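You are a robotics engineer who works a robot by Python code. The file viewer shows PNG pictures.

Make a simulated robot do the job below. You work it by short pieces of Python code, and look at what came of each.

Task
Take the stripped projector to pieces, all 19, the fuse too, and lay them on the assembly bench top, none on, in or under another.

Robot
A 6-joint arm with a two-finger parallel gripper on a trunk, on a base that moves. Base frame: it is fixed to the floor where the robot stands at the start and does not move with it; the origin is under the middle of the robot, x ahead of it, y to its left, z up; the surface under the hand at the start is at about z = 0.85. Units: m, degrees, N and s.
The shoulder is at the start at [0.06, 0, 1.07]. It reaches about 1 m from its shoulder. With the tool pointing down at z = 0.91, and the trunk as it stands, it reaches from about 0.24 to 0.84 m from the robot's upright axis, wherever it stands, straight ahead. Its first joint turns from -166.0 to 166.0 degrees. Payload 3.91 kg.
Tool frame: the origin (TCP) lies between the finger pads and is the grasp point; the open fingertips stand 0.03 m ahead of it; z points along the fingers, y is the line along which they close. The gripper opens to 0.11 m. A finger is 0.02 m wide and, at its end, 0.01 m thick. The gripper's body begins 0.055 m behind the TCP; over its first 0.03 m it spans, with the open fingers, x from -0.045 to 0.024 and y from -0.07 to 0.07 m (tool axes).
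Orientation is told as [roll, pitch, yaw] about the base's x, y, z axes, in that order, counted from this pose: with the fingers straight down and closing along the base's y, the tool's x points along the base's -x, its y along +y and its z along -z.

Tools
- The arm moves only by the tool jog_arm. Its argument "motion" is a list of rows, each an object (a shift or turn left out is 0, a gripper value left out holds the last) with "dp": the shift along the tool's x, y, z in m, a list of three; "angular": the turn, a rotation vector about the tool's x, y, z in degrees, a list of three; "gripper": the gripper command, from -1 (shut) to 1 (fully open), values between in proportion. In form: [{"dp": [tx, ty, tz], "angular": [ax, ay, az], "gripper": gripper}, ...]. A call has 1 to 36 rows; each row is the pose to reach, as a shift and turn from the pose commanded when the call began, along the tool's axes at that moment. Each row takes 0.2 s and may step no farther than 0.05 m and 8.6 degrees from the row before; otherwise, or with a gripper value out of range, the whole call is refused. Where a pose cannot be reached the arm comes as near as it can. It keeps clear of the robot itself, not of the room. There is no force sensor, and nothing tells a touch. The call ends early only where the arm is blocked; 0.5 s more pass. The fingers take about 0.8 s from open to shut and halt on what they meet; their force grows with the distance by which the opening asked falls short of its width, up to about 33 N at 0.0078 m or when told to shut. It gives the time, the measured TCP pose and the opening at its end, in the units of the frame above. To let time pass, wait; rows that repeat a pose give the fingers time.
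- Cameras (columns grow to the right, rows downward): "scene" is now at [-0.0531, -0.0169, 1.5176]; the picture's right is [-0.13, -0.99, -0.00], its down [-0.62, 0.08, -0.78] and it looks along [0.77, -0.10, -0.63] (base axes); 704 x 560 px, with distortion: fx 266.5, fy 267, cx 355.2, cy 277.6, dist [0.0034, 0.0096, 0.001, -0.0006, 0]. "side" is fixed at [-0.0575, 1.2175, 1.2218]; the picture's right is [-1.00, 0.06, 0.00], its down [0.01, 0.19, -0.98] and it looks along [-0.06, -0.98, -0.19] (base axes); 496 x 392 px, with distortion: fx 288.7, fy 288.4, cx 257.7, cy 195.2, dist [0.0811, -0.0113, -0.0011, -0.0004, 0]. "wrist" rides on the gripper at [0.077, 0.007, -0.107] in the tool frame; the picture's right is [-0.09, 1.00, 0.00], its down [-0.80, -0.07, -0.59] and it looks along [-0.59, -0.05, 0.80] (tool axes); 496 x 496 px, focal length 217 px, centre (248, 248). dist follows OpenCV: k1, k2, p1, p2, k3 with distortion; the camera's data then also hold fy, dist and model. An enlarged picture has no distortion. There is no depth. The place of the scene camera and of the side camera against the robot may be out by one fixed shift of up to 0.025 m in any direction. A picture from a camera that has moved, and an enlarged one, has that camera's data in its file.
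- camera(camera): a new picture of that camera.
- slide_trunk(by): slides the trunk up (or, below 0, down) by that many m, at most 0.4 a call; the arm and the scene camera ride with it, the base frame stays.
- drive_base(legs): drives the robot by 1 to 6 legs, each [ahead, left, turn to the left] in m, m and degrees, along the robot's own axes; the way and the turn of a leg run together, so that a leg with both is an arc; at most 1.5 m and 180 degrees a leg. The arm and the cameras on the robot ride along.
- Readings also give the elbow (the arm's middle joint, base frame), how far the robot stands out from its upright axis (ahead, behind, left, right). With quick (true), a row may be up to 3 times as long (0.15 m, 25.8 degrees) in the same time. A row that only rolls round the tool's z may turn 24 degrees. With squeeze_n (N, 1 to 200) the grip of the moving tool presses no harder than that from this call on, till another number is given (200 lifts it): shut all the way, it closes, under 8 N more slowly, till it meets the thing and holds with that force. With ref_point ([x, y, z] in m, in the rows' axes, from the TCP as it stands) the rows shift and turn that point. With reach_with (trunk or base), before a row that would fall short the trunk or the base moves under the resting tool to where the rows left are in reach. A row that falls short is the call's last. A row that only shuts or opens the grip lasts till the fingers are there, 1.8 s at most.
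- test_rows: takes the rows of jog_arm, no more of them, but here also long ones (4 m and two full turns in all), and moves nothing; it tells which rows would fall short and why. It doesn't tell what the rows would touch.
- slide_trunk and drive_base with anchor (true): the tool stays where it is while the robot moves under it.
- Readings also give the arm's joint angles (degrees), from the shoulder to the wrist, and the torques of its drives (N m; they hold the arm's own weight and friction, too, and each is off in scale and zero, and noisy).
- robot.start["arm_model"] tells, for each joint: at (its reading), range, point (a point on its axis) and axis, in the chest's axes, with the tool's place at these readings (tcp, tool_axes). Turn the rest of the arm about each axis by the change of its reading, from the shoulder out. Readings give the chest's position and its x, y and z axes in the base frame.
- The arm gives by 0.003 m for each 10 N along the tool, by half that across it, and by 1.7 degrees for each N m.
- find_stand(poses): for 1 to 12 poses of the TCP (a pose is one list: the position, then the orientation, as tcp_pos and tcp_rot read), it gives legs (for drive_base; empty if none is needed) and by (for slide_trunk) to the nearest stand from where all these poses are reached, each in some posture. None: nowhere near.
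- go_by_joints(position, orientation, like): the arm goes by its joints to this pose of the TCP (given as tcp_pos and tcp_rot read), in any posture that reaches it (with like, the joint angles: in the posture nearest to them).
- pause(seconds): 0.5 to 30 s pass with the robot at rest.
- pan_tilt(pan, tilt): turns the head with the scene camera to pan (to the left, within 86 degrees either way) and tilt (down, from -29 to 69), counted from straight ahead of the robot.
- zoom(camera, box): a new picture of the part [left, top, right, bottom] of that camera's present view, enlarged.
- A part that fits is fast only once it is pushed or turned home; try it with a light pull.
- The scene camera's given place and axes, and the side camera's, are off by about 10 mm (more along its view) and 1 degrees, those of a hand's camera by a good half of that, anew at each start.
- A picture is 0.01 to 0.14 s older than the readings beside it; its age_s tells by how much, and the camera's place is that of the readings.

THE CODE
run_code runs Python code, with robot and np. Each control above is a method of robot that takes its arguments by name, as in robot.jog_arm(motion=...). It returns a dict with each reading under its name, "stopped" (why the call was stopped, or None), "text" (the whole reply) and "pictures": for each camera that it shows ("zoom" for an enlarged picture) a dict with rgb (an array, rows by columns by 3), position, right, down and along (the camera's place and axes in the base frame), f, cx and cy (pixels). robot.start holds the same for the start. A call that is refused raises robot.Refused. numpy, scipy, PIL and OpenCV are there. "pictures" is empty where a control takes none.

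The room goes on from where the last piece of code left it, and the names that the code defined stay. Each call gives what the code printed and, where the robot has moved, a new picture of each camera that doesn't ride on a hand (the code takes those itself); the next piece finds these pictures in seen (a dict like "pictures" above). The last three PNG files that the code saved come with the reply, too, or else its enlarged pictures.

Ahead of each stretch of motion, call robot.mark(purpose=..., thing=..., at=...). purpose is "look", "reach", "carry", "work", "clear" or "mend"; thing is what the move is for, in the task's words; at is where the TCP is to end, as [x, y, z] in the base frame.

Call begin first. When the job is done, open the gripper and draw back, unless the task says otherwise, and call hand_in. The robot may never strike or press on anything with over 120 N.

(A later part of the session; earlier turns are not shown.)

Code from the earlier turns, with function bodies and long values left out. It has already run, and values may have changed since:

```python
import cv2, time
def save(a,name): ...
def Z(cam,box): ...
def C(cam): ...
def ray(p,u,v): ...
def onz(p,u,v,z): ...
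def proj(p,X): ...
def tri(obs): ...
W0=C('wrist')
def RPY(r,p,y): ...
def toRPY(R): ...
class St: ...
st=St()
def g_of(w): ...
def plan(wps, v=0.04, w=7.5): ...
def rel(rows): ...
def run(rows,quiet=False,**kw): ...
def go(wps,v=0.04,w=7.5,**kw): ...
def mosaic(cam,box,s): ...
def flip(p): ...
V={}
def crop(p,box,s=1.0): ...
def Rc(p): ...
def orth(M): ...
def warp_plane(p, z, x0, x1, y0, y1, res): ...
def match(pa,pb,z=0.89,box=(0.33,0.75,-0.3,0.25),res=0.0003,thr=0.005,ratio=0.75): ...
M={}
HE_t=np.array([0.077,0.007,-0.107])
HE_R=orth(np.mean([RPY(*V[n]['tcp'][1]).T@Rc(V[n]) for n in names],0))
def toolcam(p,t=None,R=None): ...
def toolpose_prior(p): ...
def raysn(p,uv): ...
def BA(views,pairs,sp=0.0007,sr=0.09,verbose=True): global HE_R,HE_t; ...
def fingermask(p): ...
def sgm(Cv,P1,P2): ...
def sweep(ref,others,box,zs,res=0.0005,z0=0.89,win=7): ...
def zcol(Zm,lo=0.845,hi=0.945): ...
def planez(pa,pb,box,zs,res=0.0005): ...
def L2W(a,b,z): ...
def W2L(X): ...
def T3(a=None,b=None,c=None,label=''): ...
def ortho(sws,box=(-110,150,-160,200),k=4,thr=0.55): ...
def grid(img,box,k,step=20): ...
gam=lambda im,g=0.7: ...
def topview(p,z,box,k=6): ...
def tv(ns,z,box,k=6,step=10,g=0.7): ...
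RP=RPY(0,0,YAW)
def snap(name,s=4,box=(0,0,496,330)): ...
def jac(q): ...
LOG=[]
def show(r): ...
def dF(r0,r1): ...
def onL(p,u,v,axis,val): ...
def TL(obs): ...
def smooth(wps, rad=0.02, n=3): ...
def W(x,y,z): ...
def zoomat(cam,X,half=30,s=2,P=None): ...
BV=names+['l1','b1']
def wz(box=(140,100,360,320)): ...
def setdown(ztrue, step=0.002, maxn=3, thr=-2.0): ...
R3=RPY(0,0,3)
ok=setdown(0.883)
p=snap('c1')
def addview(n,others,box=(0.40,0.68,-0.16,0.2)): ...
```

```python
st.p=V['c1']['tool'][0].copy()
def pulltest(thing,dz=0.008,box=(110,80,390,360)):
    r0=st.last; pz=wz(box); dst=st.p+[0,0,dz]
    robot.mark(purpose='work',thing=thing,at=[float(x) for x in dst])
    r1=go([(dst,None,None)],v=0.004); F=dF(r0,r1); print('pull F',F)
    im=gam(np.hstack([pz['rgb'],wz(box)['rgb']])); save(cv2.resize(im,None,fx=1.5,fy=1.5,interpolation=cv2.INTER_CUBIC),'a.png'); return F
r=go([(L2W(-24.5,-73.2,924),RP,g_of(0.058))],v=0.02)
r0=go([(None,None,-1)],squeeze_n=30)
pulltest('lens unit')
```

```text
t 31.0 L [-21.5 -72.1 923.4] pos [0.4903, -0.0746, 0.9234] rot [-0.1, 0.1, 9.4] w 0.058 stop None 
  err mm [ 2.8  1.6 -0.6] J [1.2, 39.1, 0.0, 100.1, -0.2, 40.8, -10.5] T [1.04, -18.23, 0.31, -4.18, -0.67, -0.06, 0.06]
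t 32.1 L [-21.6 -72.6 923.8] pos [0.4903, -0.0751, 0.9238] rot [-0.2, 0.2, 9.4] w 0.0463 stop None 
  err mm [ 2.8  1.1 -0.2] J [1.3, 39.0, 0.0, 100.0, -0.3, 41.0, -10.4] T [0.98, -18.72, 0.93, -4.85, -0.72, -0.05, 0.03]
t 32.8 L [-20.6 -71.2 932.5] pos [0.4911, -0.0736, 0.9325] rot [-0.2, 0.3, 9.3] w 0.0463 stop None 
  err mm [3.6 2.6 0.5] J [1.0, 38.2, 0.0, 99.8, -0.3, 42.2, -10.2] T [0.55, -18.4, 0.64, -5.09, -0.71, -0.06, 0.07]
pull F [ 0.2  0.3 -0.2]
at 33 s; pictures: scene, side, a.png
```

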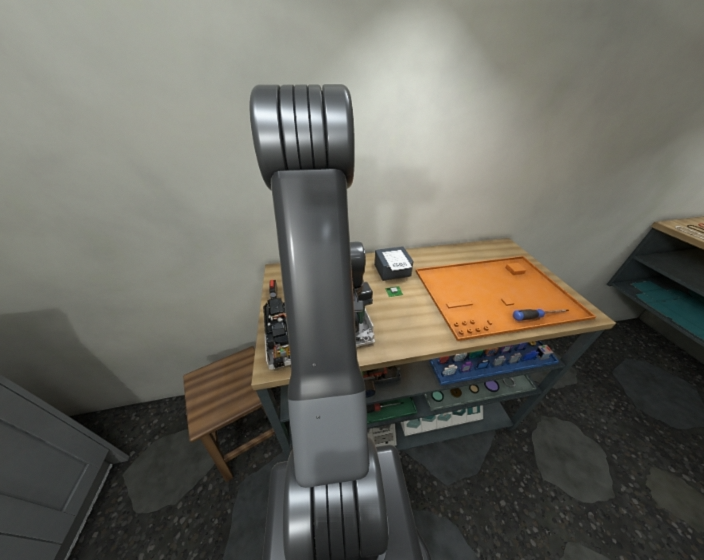

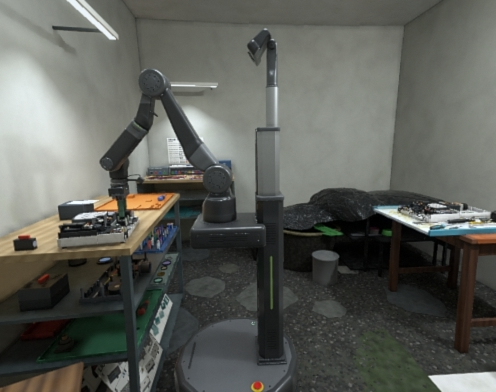

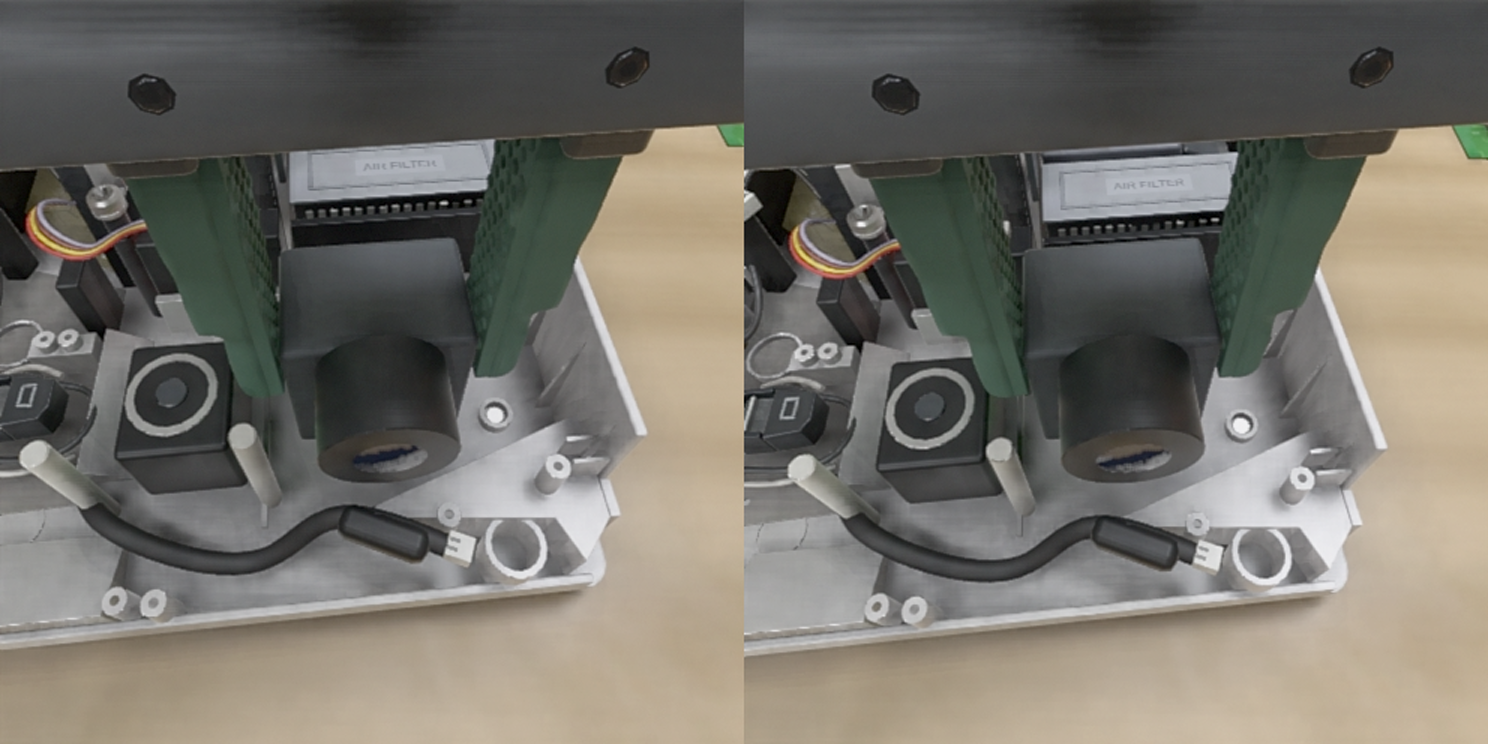

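```python
robot.mark(purpose='carry',thing='lens unit',at=[0.66,-0.175,0.906])
r=go(smooth([(L2W(-24.5,-73.2,995),RP,-1,0.025),(W(0.66,-0.175,0.995),R3,-1,0.04),(W(0.66,-0.175,0.925),R3,-1,0.03)],0.015)+[(W(0.66,-0.175,0.910),R3,-1,0.015)])
ok=setdown(0.905); print(ok)
save(gam(wz((110,80,390,360))['rgb']),'a.png')
```

```text
t 35.7 L [ 133.  -198.6  913.2] pos [0.663, -0.1748, 0.9132] rot [0.2, 0.1, 3.1] w 0.0463 stop None 
  err mm [3.  0.2 3.2] J [10.2, 57.5, 0.0, 62.6, 0.2, 59.9, -13.4] T [1.69, -26.22, 0.14, -7.36, -0.93, 0.07, 0.12]
  z cmd 0.9010 read 0.9130 F [  3.8   1.4 -20.9] [-0.1, 0.0, 3.0] 0.0463
True
at 37 s; pictures: scene, side, a.png
```

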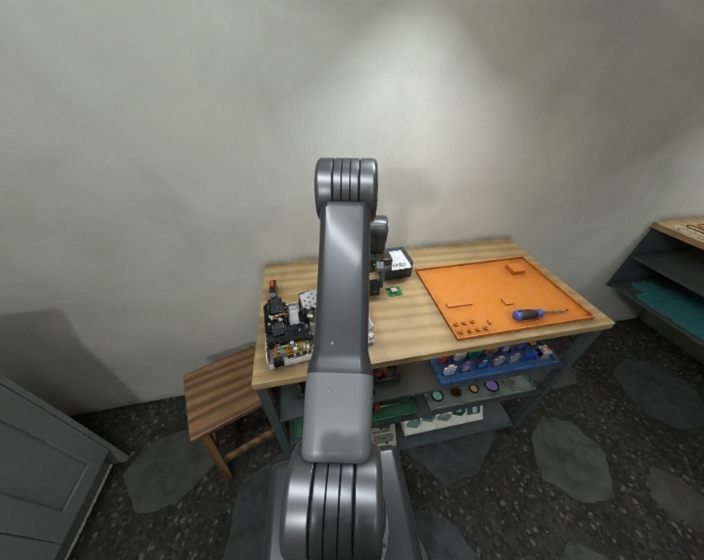

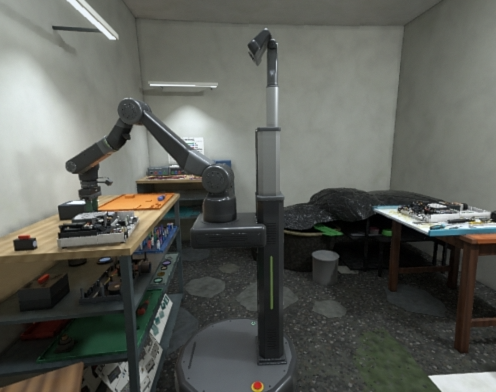

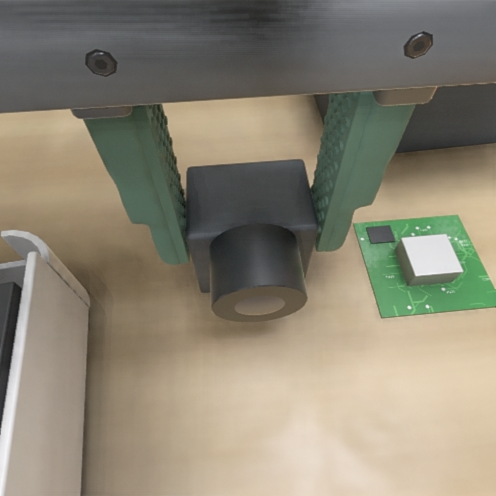

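```python
r0=LOG[-1]
r=go([(W(0.66,-0.175,0.9105),None,None)],v=0.005); print(dF(r0,r))
save(gam(zoomat('scene',st.p-[0,0,0.04],20)['rgb'],0.6),'b.png')
p=snap('c2',6,(190,140,310,270)); save(gam(p['rgb'],0.6),'a.png')
```

```text
t 37.2 L [ 133.3 -198.6  913.1] pos [0.6633, -0.1747, 0.9131] rot [0.1, 0.2, 3.0] w 0.0463 stop None 
  err mm [3.3 0.3 2.6] J [10.2, 57.6, 0.0, 62.4, 0.0, 60.2, -13.2] T [1.16, -26.44, 0.82, -6.84, -0.85, -0.19, 0.01]
[ 0.9  0.3 -0.8]
at 37 s; pictures: scene, side, b.png, a.png
```

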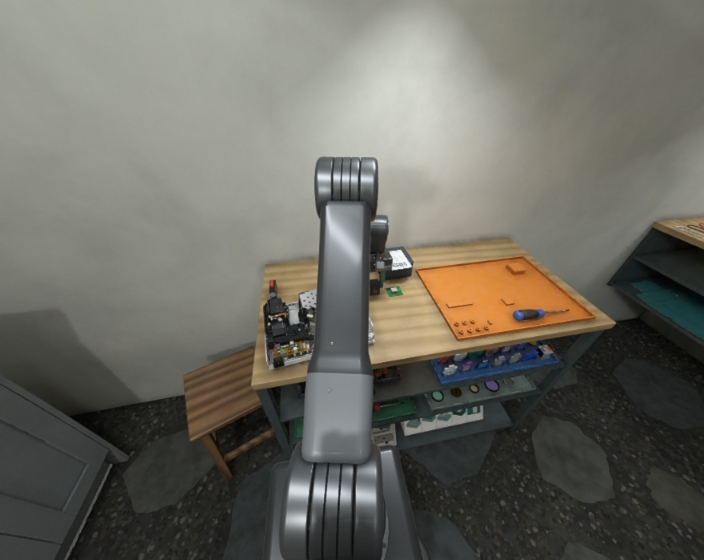

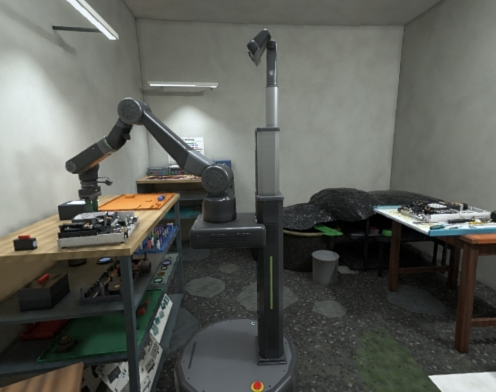

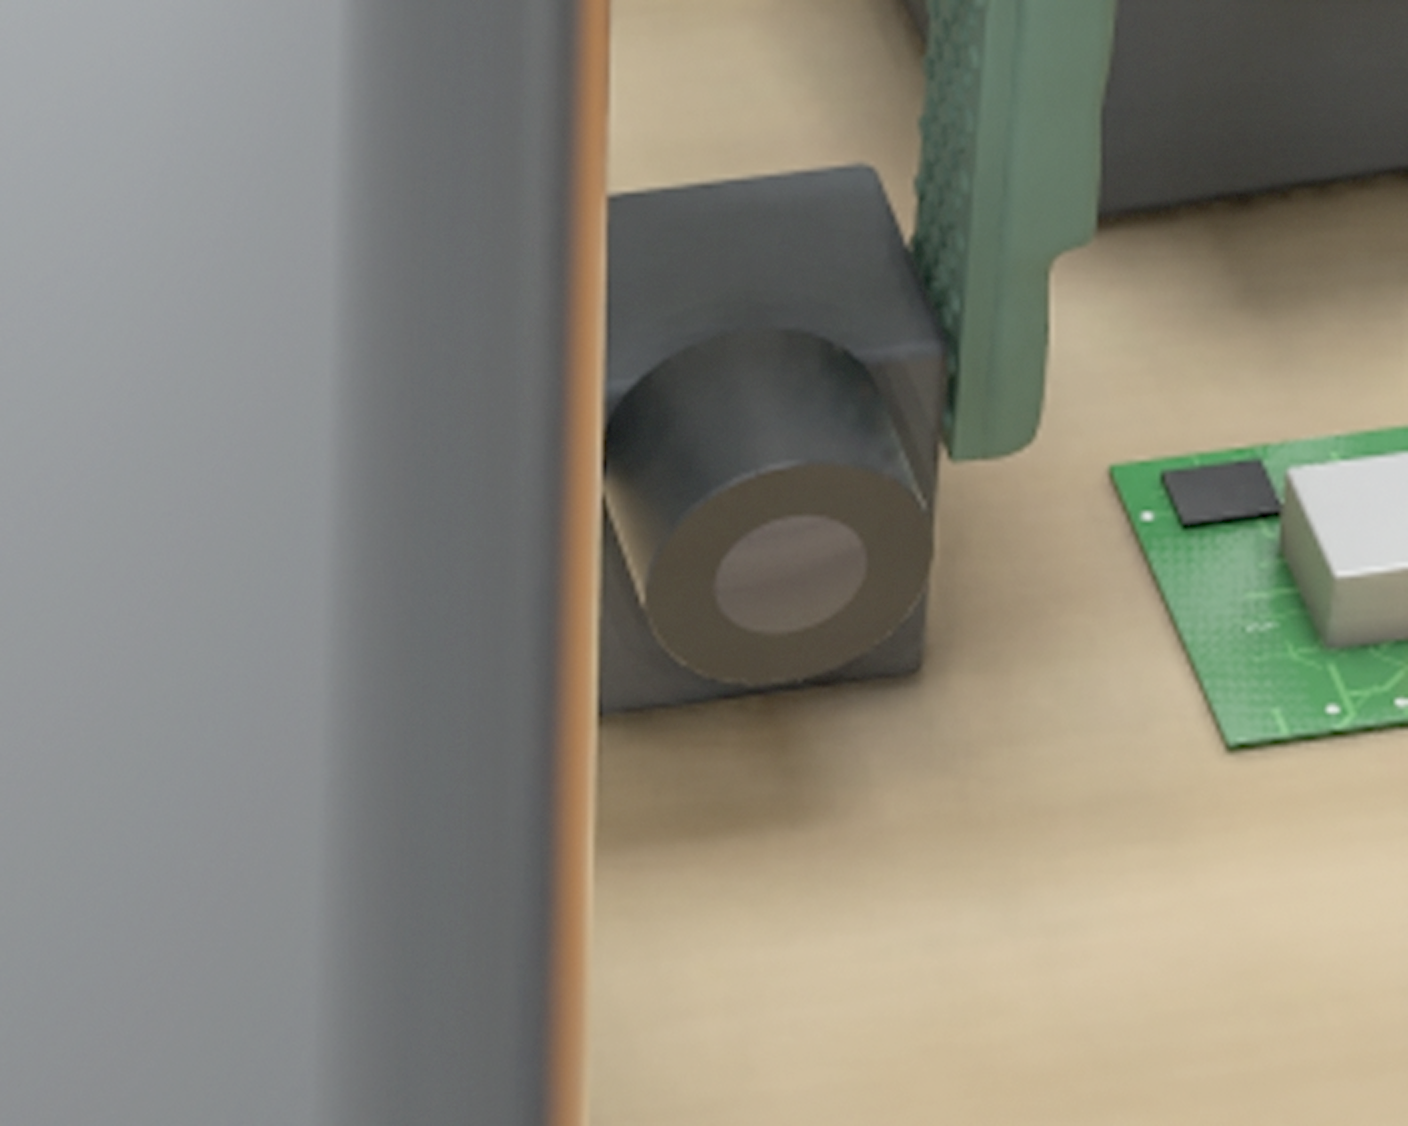

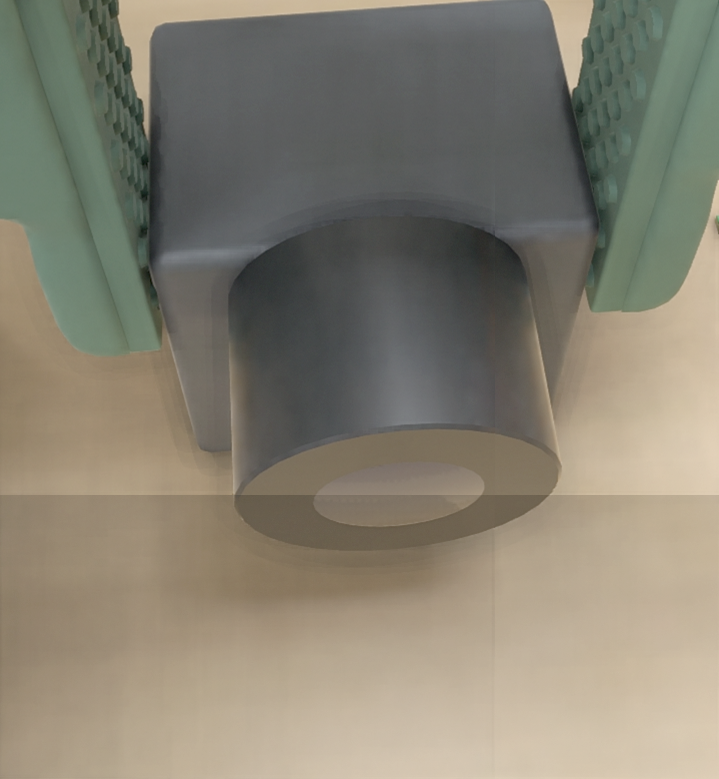

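```python
robot.mark(purpose='clear',thing='lens unit',at=[0.66,-0.175,0.975])
r=go([(None,None,g_of(0.06))],quiet=True)
robot.mark(purpose='reach',thing='speaker',at=list(L2W(-28.5,-22,908)))
r=go(smooth([(W(0.66,-0.175,0.99),None,g_of(0.06),0.03),(L2W(-28.5,-22,975),RP,g_of(0.038),0.04),(L2W(-28.5,-22,945),RP,g_of(0.038),0.02)],0.02))
p=snap('d1'); save(p['rgb'],'a.png')
addview('d1',['b1','c1','w2'])
save(tv(['b2','c1','d1'],891,(-60,5,-60,15),8),'b.png')
```

```text
t 40.5 L [-28.7 -20.3 946.9] pos [0.4749, -0.0246, 0.9469] rot [-0.2, 0.0, 9.3] w 0.0384 stop None 
  err mm [-0.5  1.7  1.9] J [-5.6, 34.7, 0.0, 102.8, -0.4, 42.5, -3.4] T [0.56, -17.27, 0.99, -4.61, -0.67, 0.1, 0.03]
b1 540; c1 289; w2 75; 
HE [ 0.0771  0.0065 -0.0993] tool [ 0.4754 -0.0258  0.9464] [-0.23  0.03  9.32] cmd [ 0.4754 -0.0263  0.945 ]
at 41 s; pictures: scene, side, a.png, b.png
```

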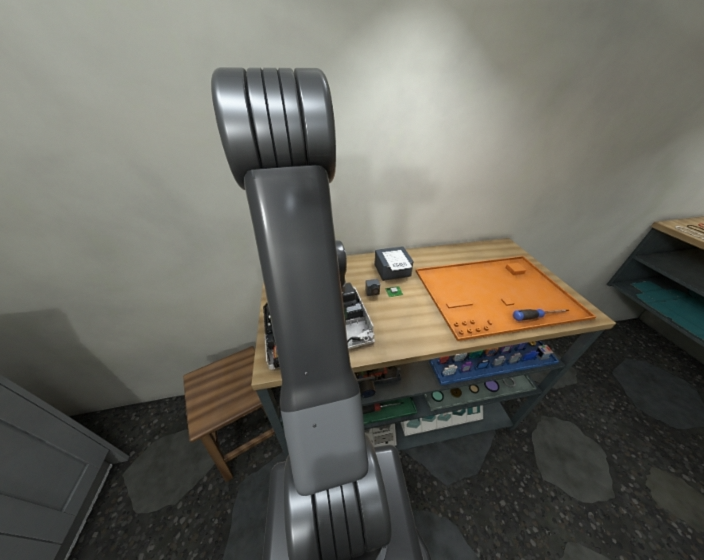

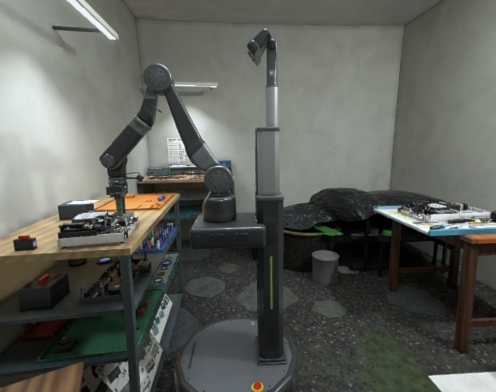

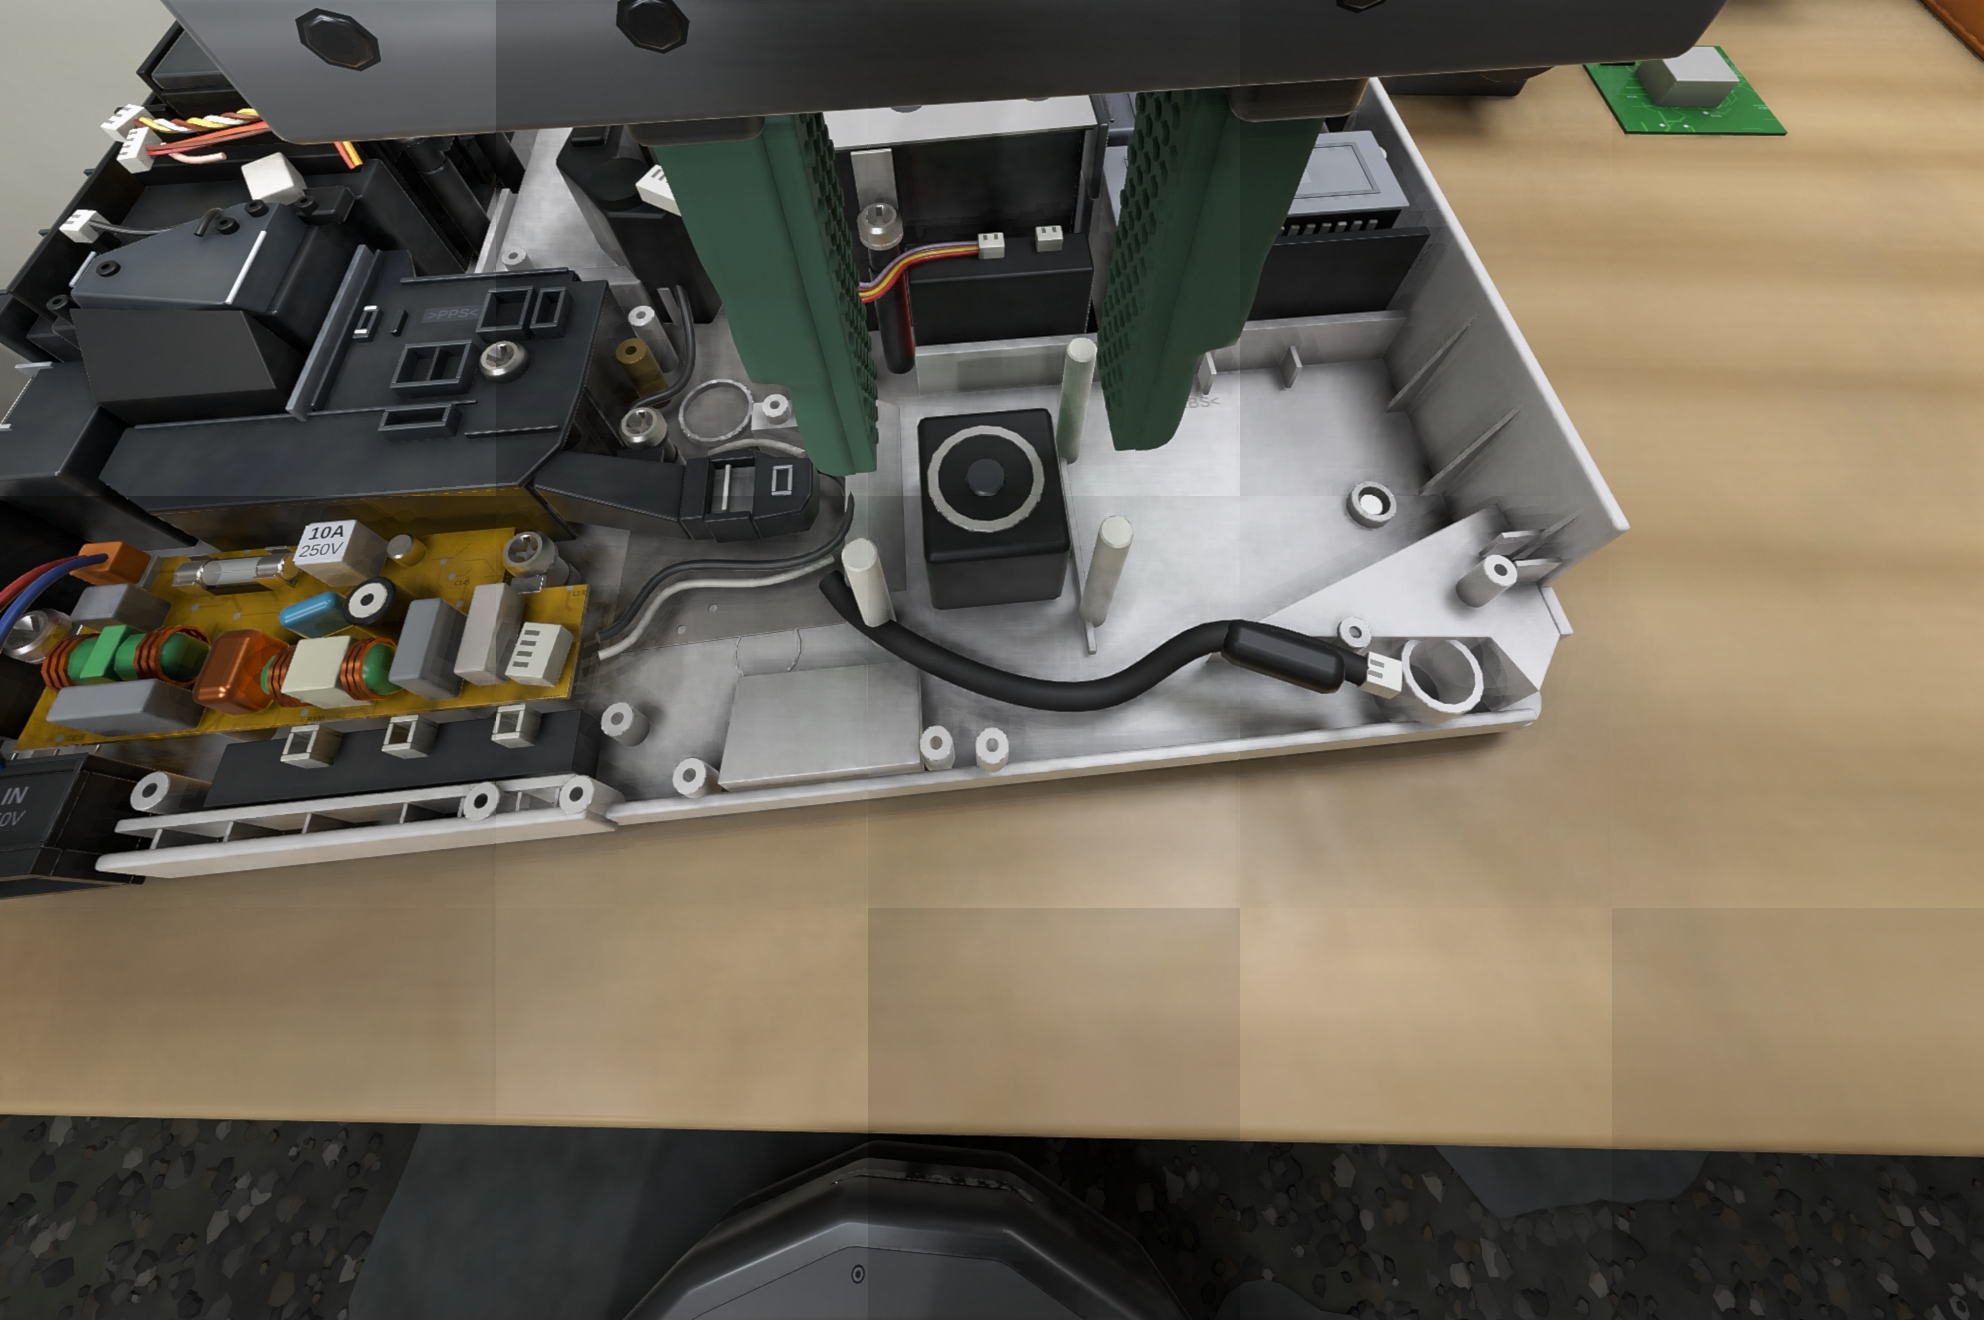

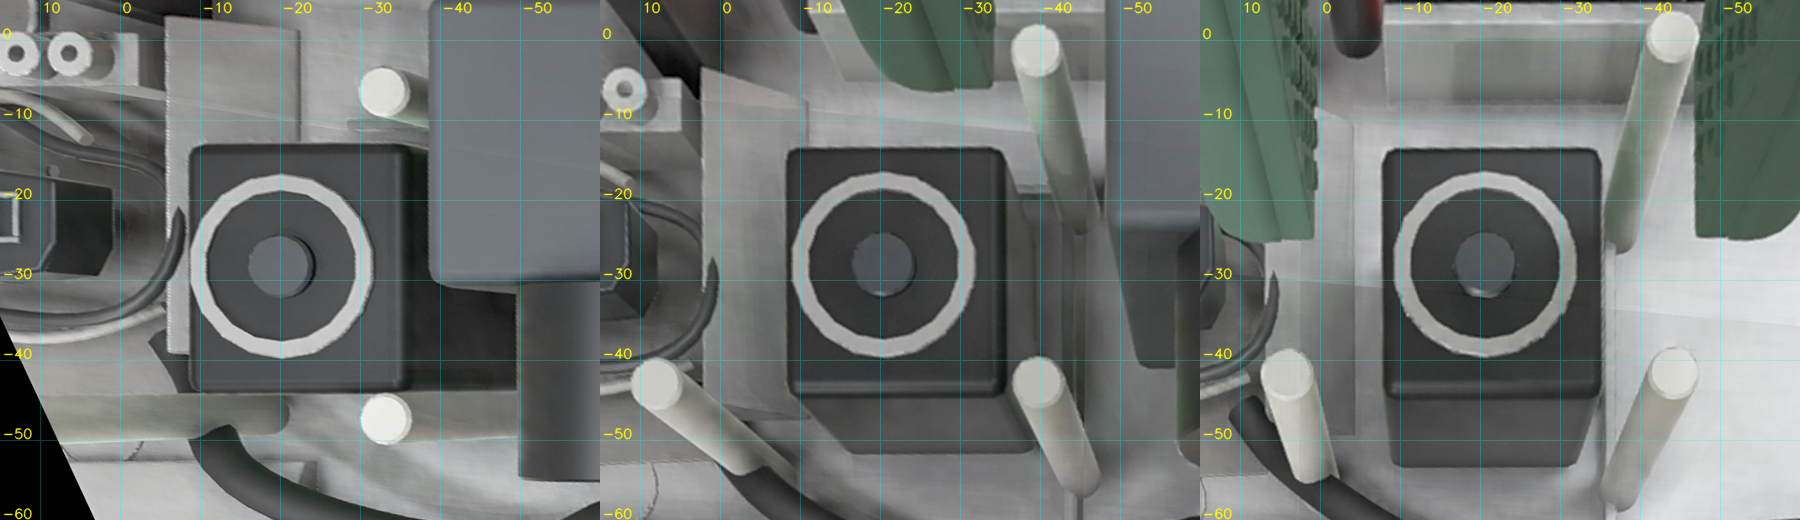

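```python
st.p=V['d1']['tool'][0].copy()
r=go([(L2W(-28.6,-21.5,908),RP,g_of(0.038))],v=0.02)
r0=go([(None,None,-1)],squeeze_n=30)
pulltest('speaker')
print(TL([('c1',725,688),('d1',936,607)]),TL([('c1',835,682),('d1',1058,598)]))
```

```text
t 41.4 L [-28.2 -21.4 906.7] pos [0.4756, -0.0256, 0.9067] rot [-0.2, 0.1, 9.3] w 0.0384 stop None 
  err mm [ 0.4  0.2 -1.3] J [-5.7, 39.9, 0.0, 104.0, -0.4, 36.2, -3.3] T [0.31, -18.22, 0.43, -3.72, -0.67, -0.09, 0.1]
t 42.1 L [-27.9 -21.1 906.4] pos [0.4758, -0.0253, 0.9064] rot [-0.2, 0.1, 9.3] w 0.0271 stop None 
  err mm [ 0.6  0.5 -1.6] J [-5.6, 39.9, 0.0, 103.9, -0.4, 36.4, -3.4] T [0.44, -18.39, 0.26, -4.47, -0.55, 0.06, 0.08]
t 42.9 L [-27.4 -21.5 917.6] pos [0.4764, -0.0256, 0.9176] rot [-0.2, 0.1, 9.3] w 0.0271 stop None 
  err mm [1.2 0.2 1.6] J [-5.6, 38.7, 0.0, 103.4, -0.4, 38.0, -3.4] T [0.78, -17.44, 0.75, -4.15, -0.72, 0.05, 0.06]
pull F [ 0.3 -1.6 -2.1]
(array([-42.7,  -8.6, 860. ]), [0.0003, 0.0003]) (array([-44.4, -34.6, 863.3]), [0.0005, 0.0005])
at 43 s; pictures: scene, side, a.png
```

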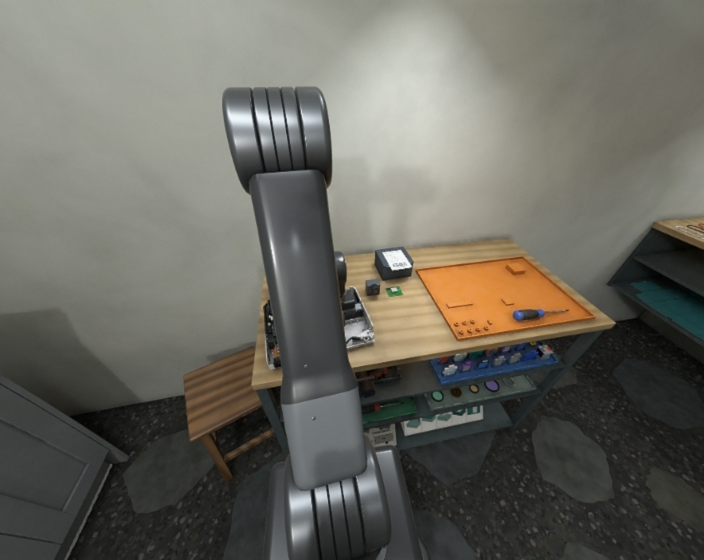

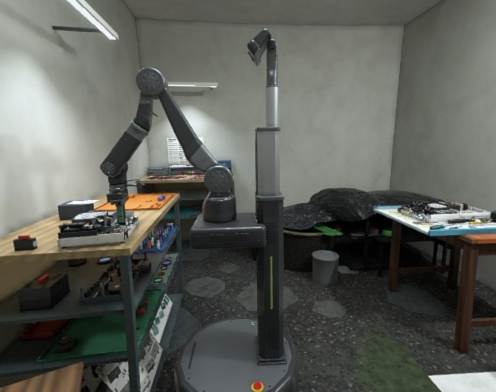

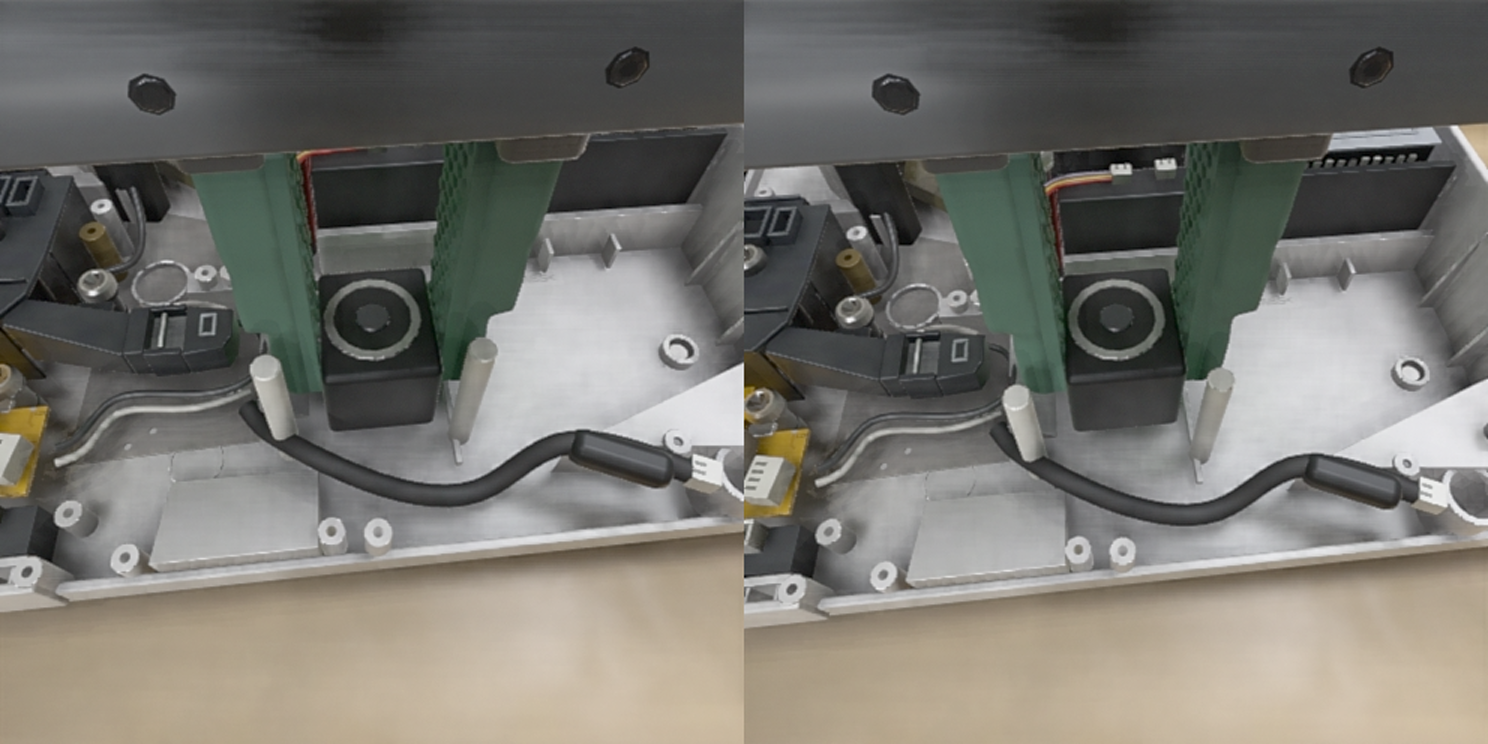

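```python
robot.mark(purpose='carry',thing='speaker',at=[0.665,-0.325,0.895])
r=go(smooth([(L2W(-28.6,-21.5,985),RP,-1,0.025),(W(0.665,-0.325,0.985),R3,-1,0.04),(W(0.665,-0.325,0.92),R3,-1,0.03)],0.015)+[(W(0.665,-0.325,0.902),R3,-1,0.015)])
ok=setdown(0.8965); print(ok)
save(gam(wz((110,80,390,360))['rgb']),'a.png')
save(np.vstack([tv(['w3','l1','w2'],880,(-55,-10,95,160),9,5),tv(['b1','d1','c1'],880,(-55,-10,95,160),9,5)]),'b.png')
save(np.hstack([gam(crop(V['d1'],[130,480,400,660],3.5)['rgb']),gam(crop(V['l1'],[700,1140,970,1320],3.5)['rgb'])]),'c.png')
```

```text
t 47.4 L [ 112.7 -345.8  901.1] pos [0.6665, -0.3233, 0.9011] rot [0.3, 0.2, 2.9] w 0.0271 stop None 
  err mm [ 1.5  1.7 -0.9] J [22.7, 65.5, 0.0, 47.1, 0.1, 67.5, -25.6] T [1.04, -29.0, 0.17, -7.85, -1.0, 0.01, 0.02]
  z cmd 0.8964 read 0.8950 F [ 0.2 -0.6 -0.8] [0.3, 0.3, 2.9] 0.0271
  z cmd 0.8944 read 0.8927 F [ 0.2  0.4 -0.1] [0.3, 0.2, 2.9] 0.0271
  z cmd 0.8924 read 0.8926 F [ 1.4 -0.2 -4. ] [0.3, 0.2, 2.9] 0.0271
True
at 49 s; pictures: scene, side, a.png, b.png, c.png
```

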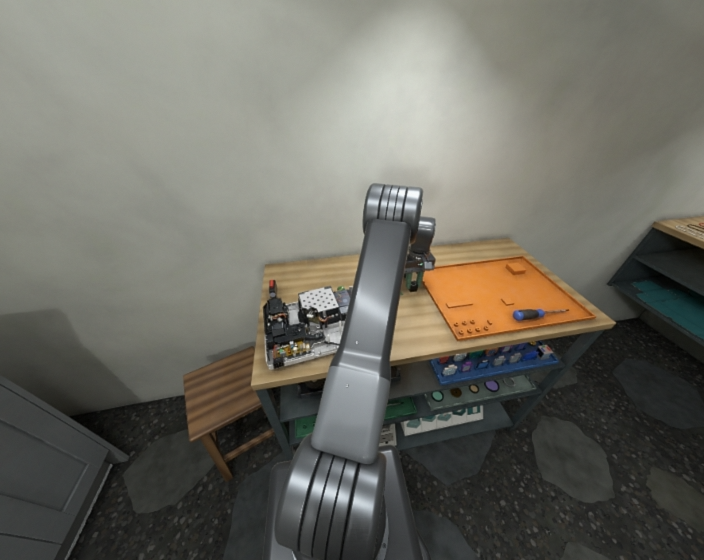

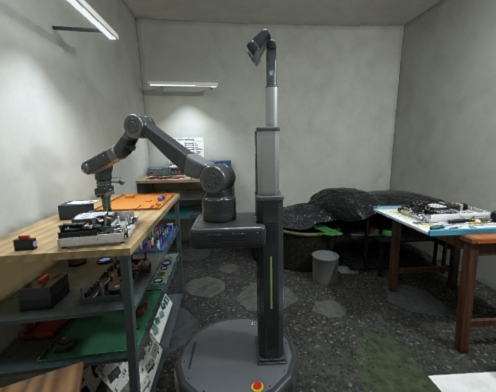

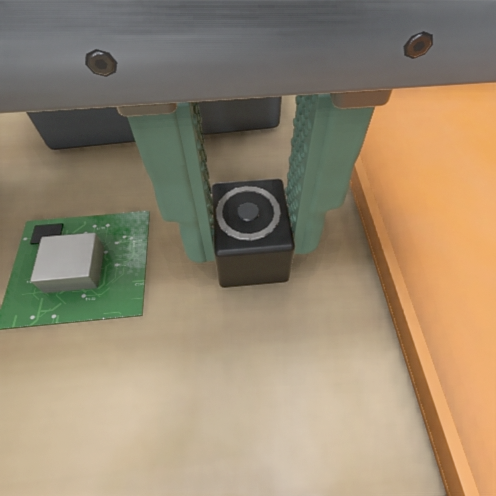

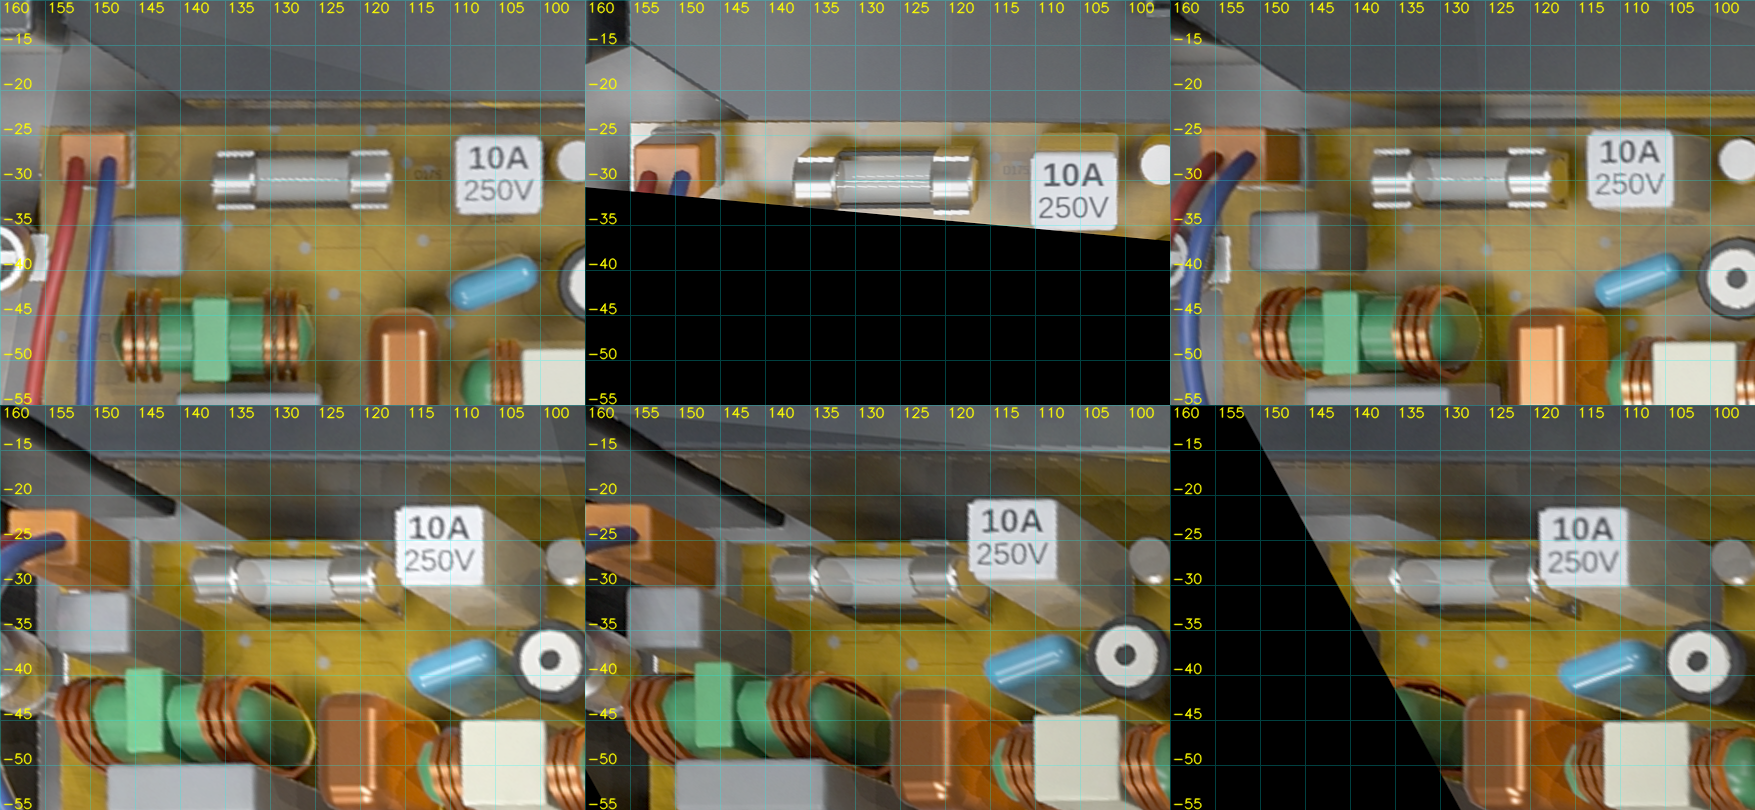

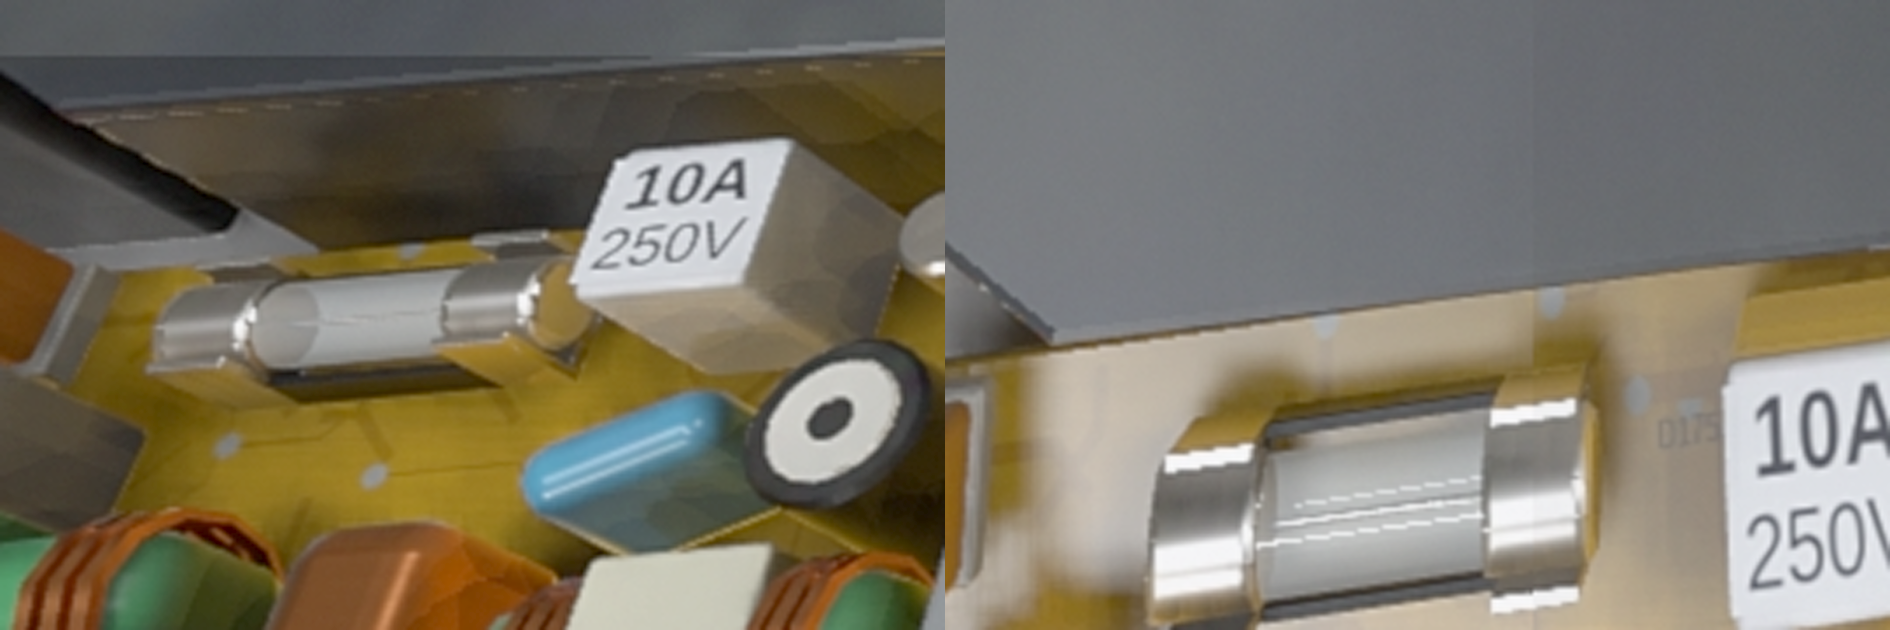

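```python
sA=mosaic('scene',[250,275,367,385],6); sB=mosaic('scene',[440,275,600,350],6)
save(gam(sA['rgb']),'a.png'); save(gam(crop(sB,[0,0,9999,9999],1.6)['rgb']),'b.png')
print(sA['rgb'].shape,sB['rgb'].shape,sA['position'],sB['f'])
# first wrist picture with the fitted hand-eye
w0=flip(W0); w0['tcp']=(robot.start['tcp_pos'],robot.start['tcp_rot']); w0['pos0']=np.array(w0['position']); w0['Rc0']=Rc(w0); w0['w']=0.1102
P,Q=toolpose_prior(w0); Cm=Q@HE_R; w0.update(position=P+Q@HE_t,right=Cm[:,0],down=Cm[:,1],along=Cm[:,2]); V['w0']=w0
save(crop(w0,[240,220,496,320],7)['rgb'],'c.png')
for nm,uv in dict(butt=(391.5,259),root=(450,254),tip=(492,251.3)).items(): print(nm,onz(w0,*uv,0.866))
```

```text
(659, 704, 3) (563, 957, 3) [-0.0512 -0.0171  1.5177] 1605.0
butt [ 0.4803 -0.5989  0.866 ]
root [ 0.4804 -0.7107  0.866 ]
tip [ 0.4787 -0.7914  0.866 ]
at 49 s; pictures: a.png, b.png, c.png
```

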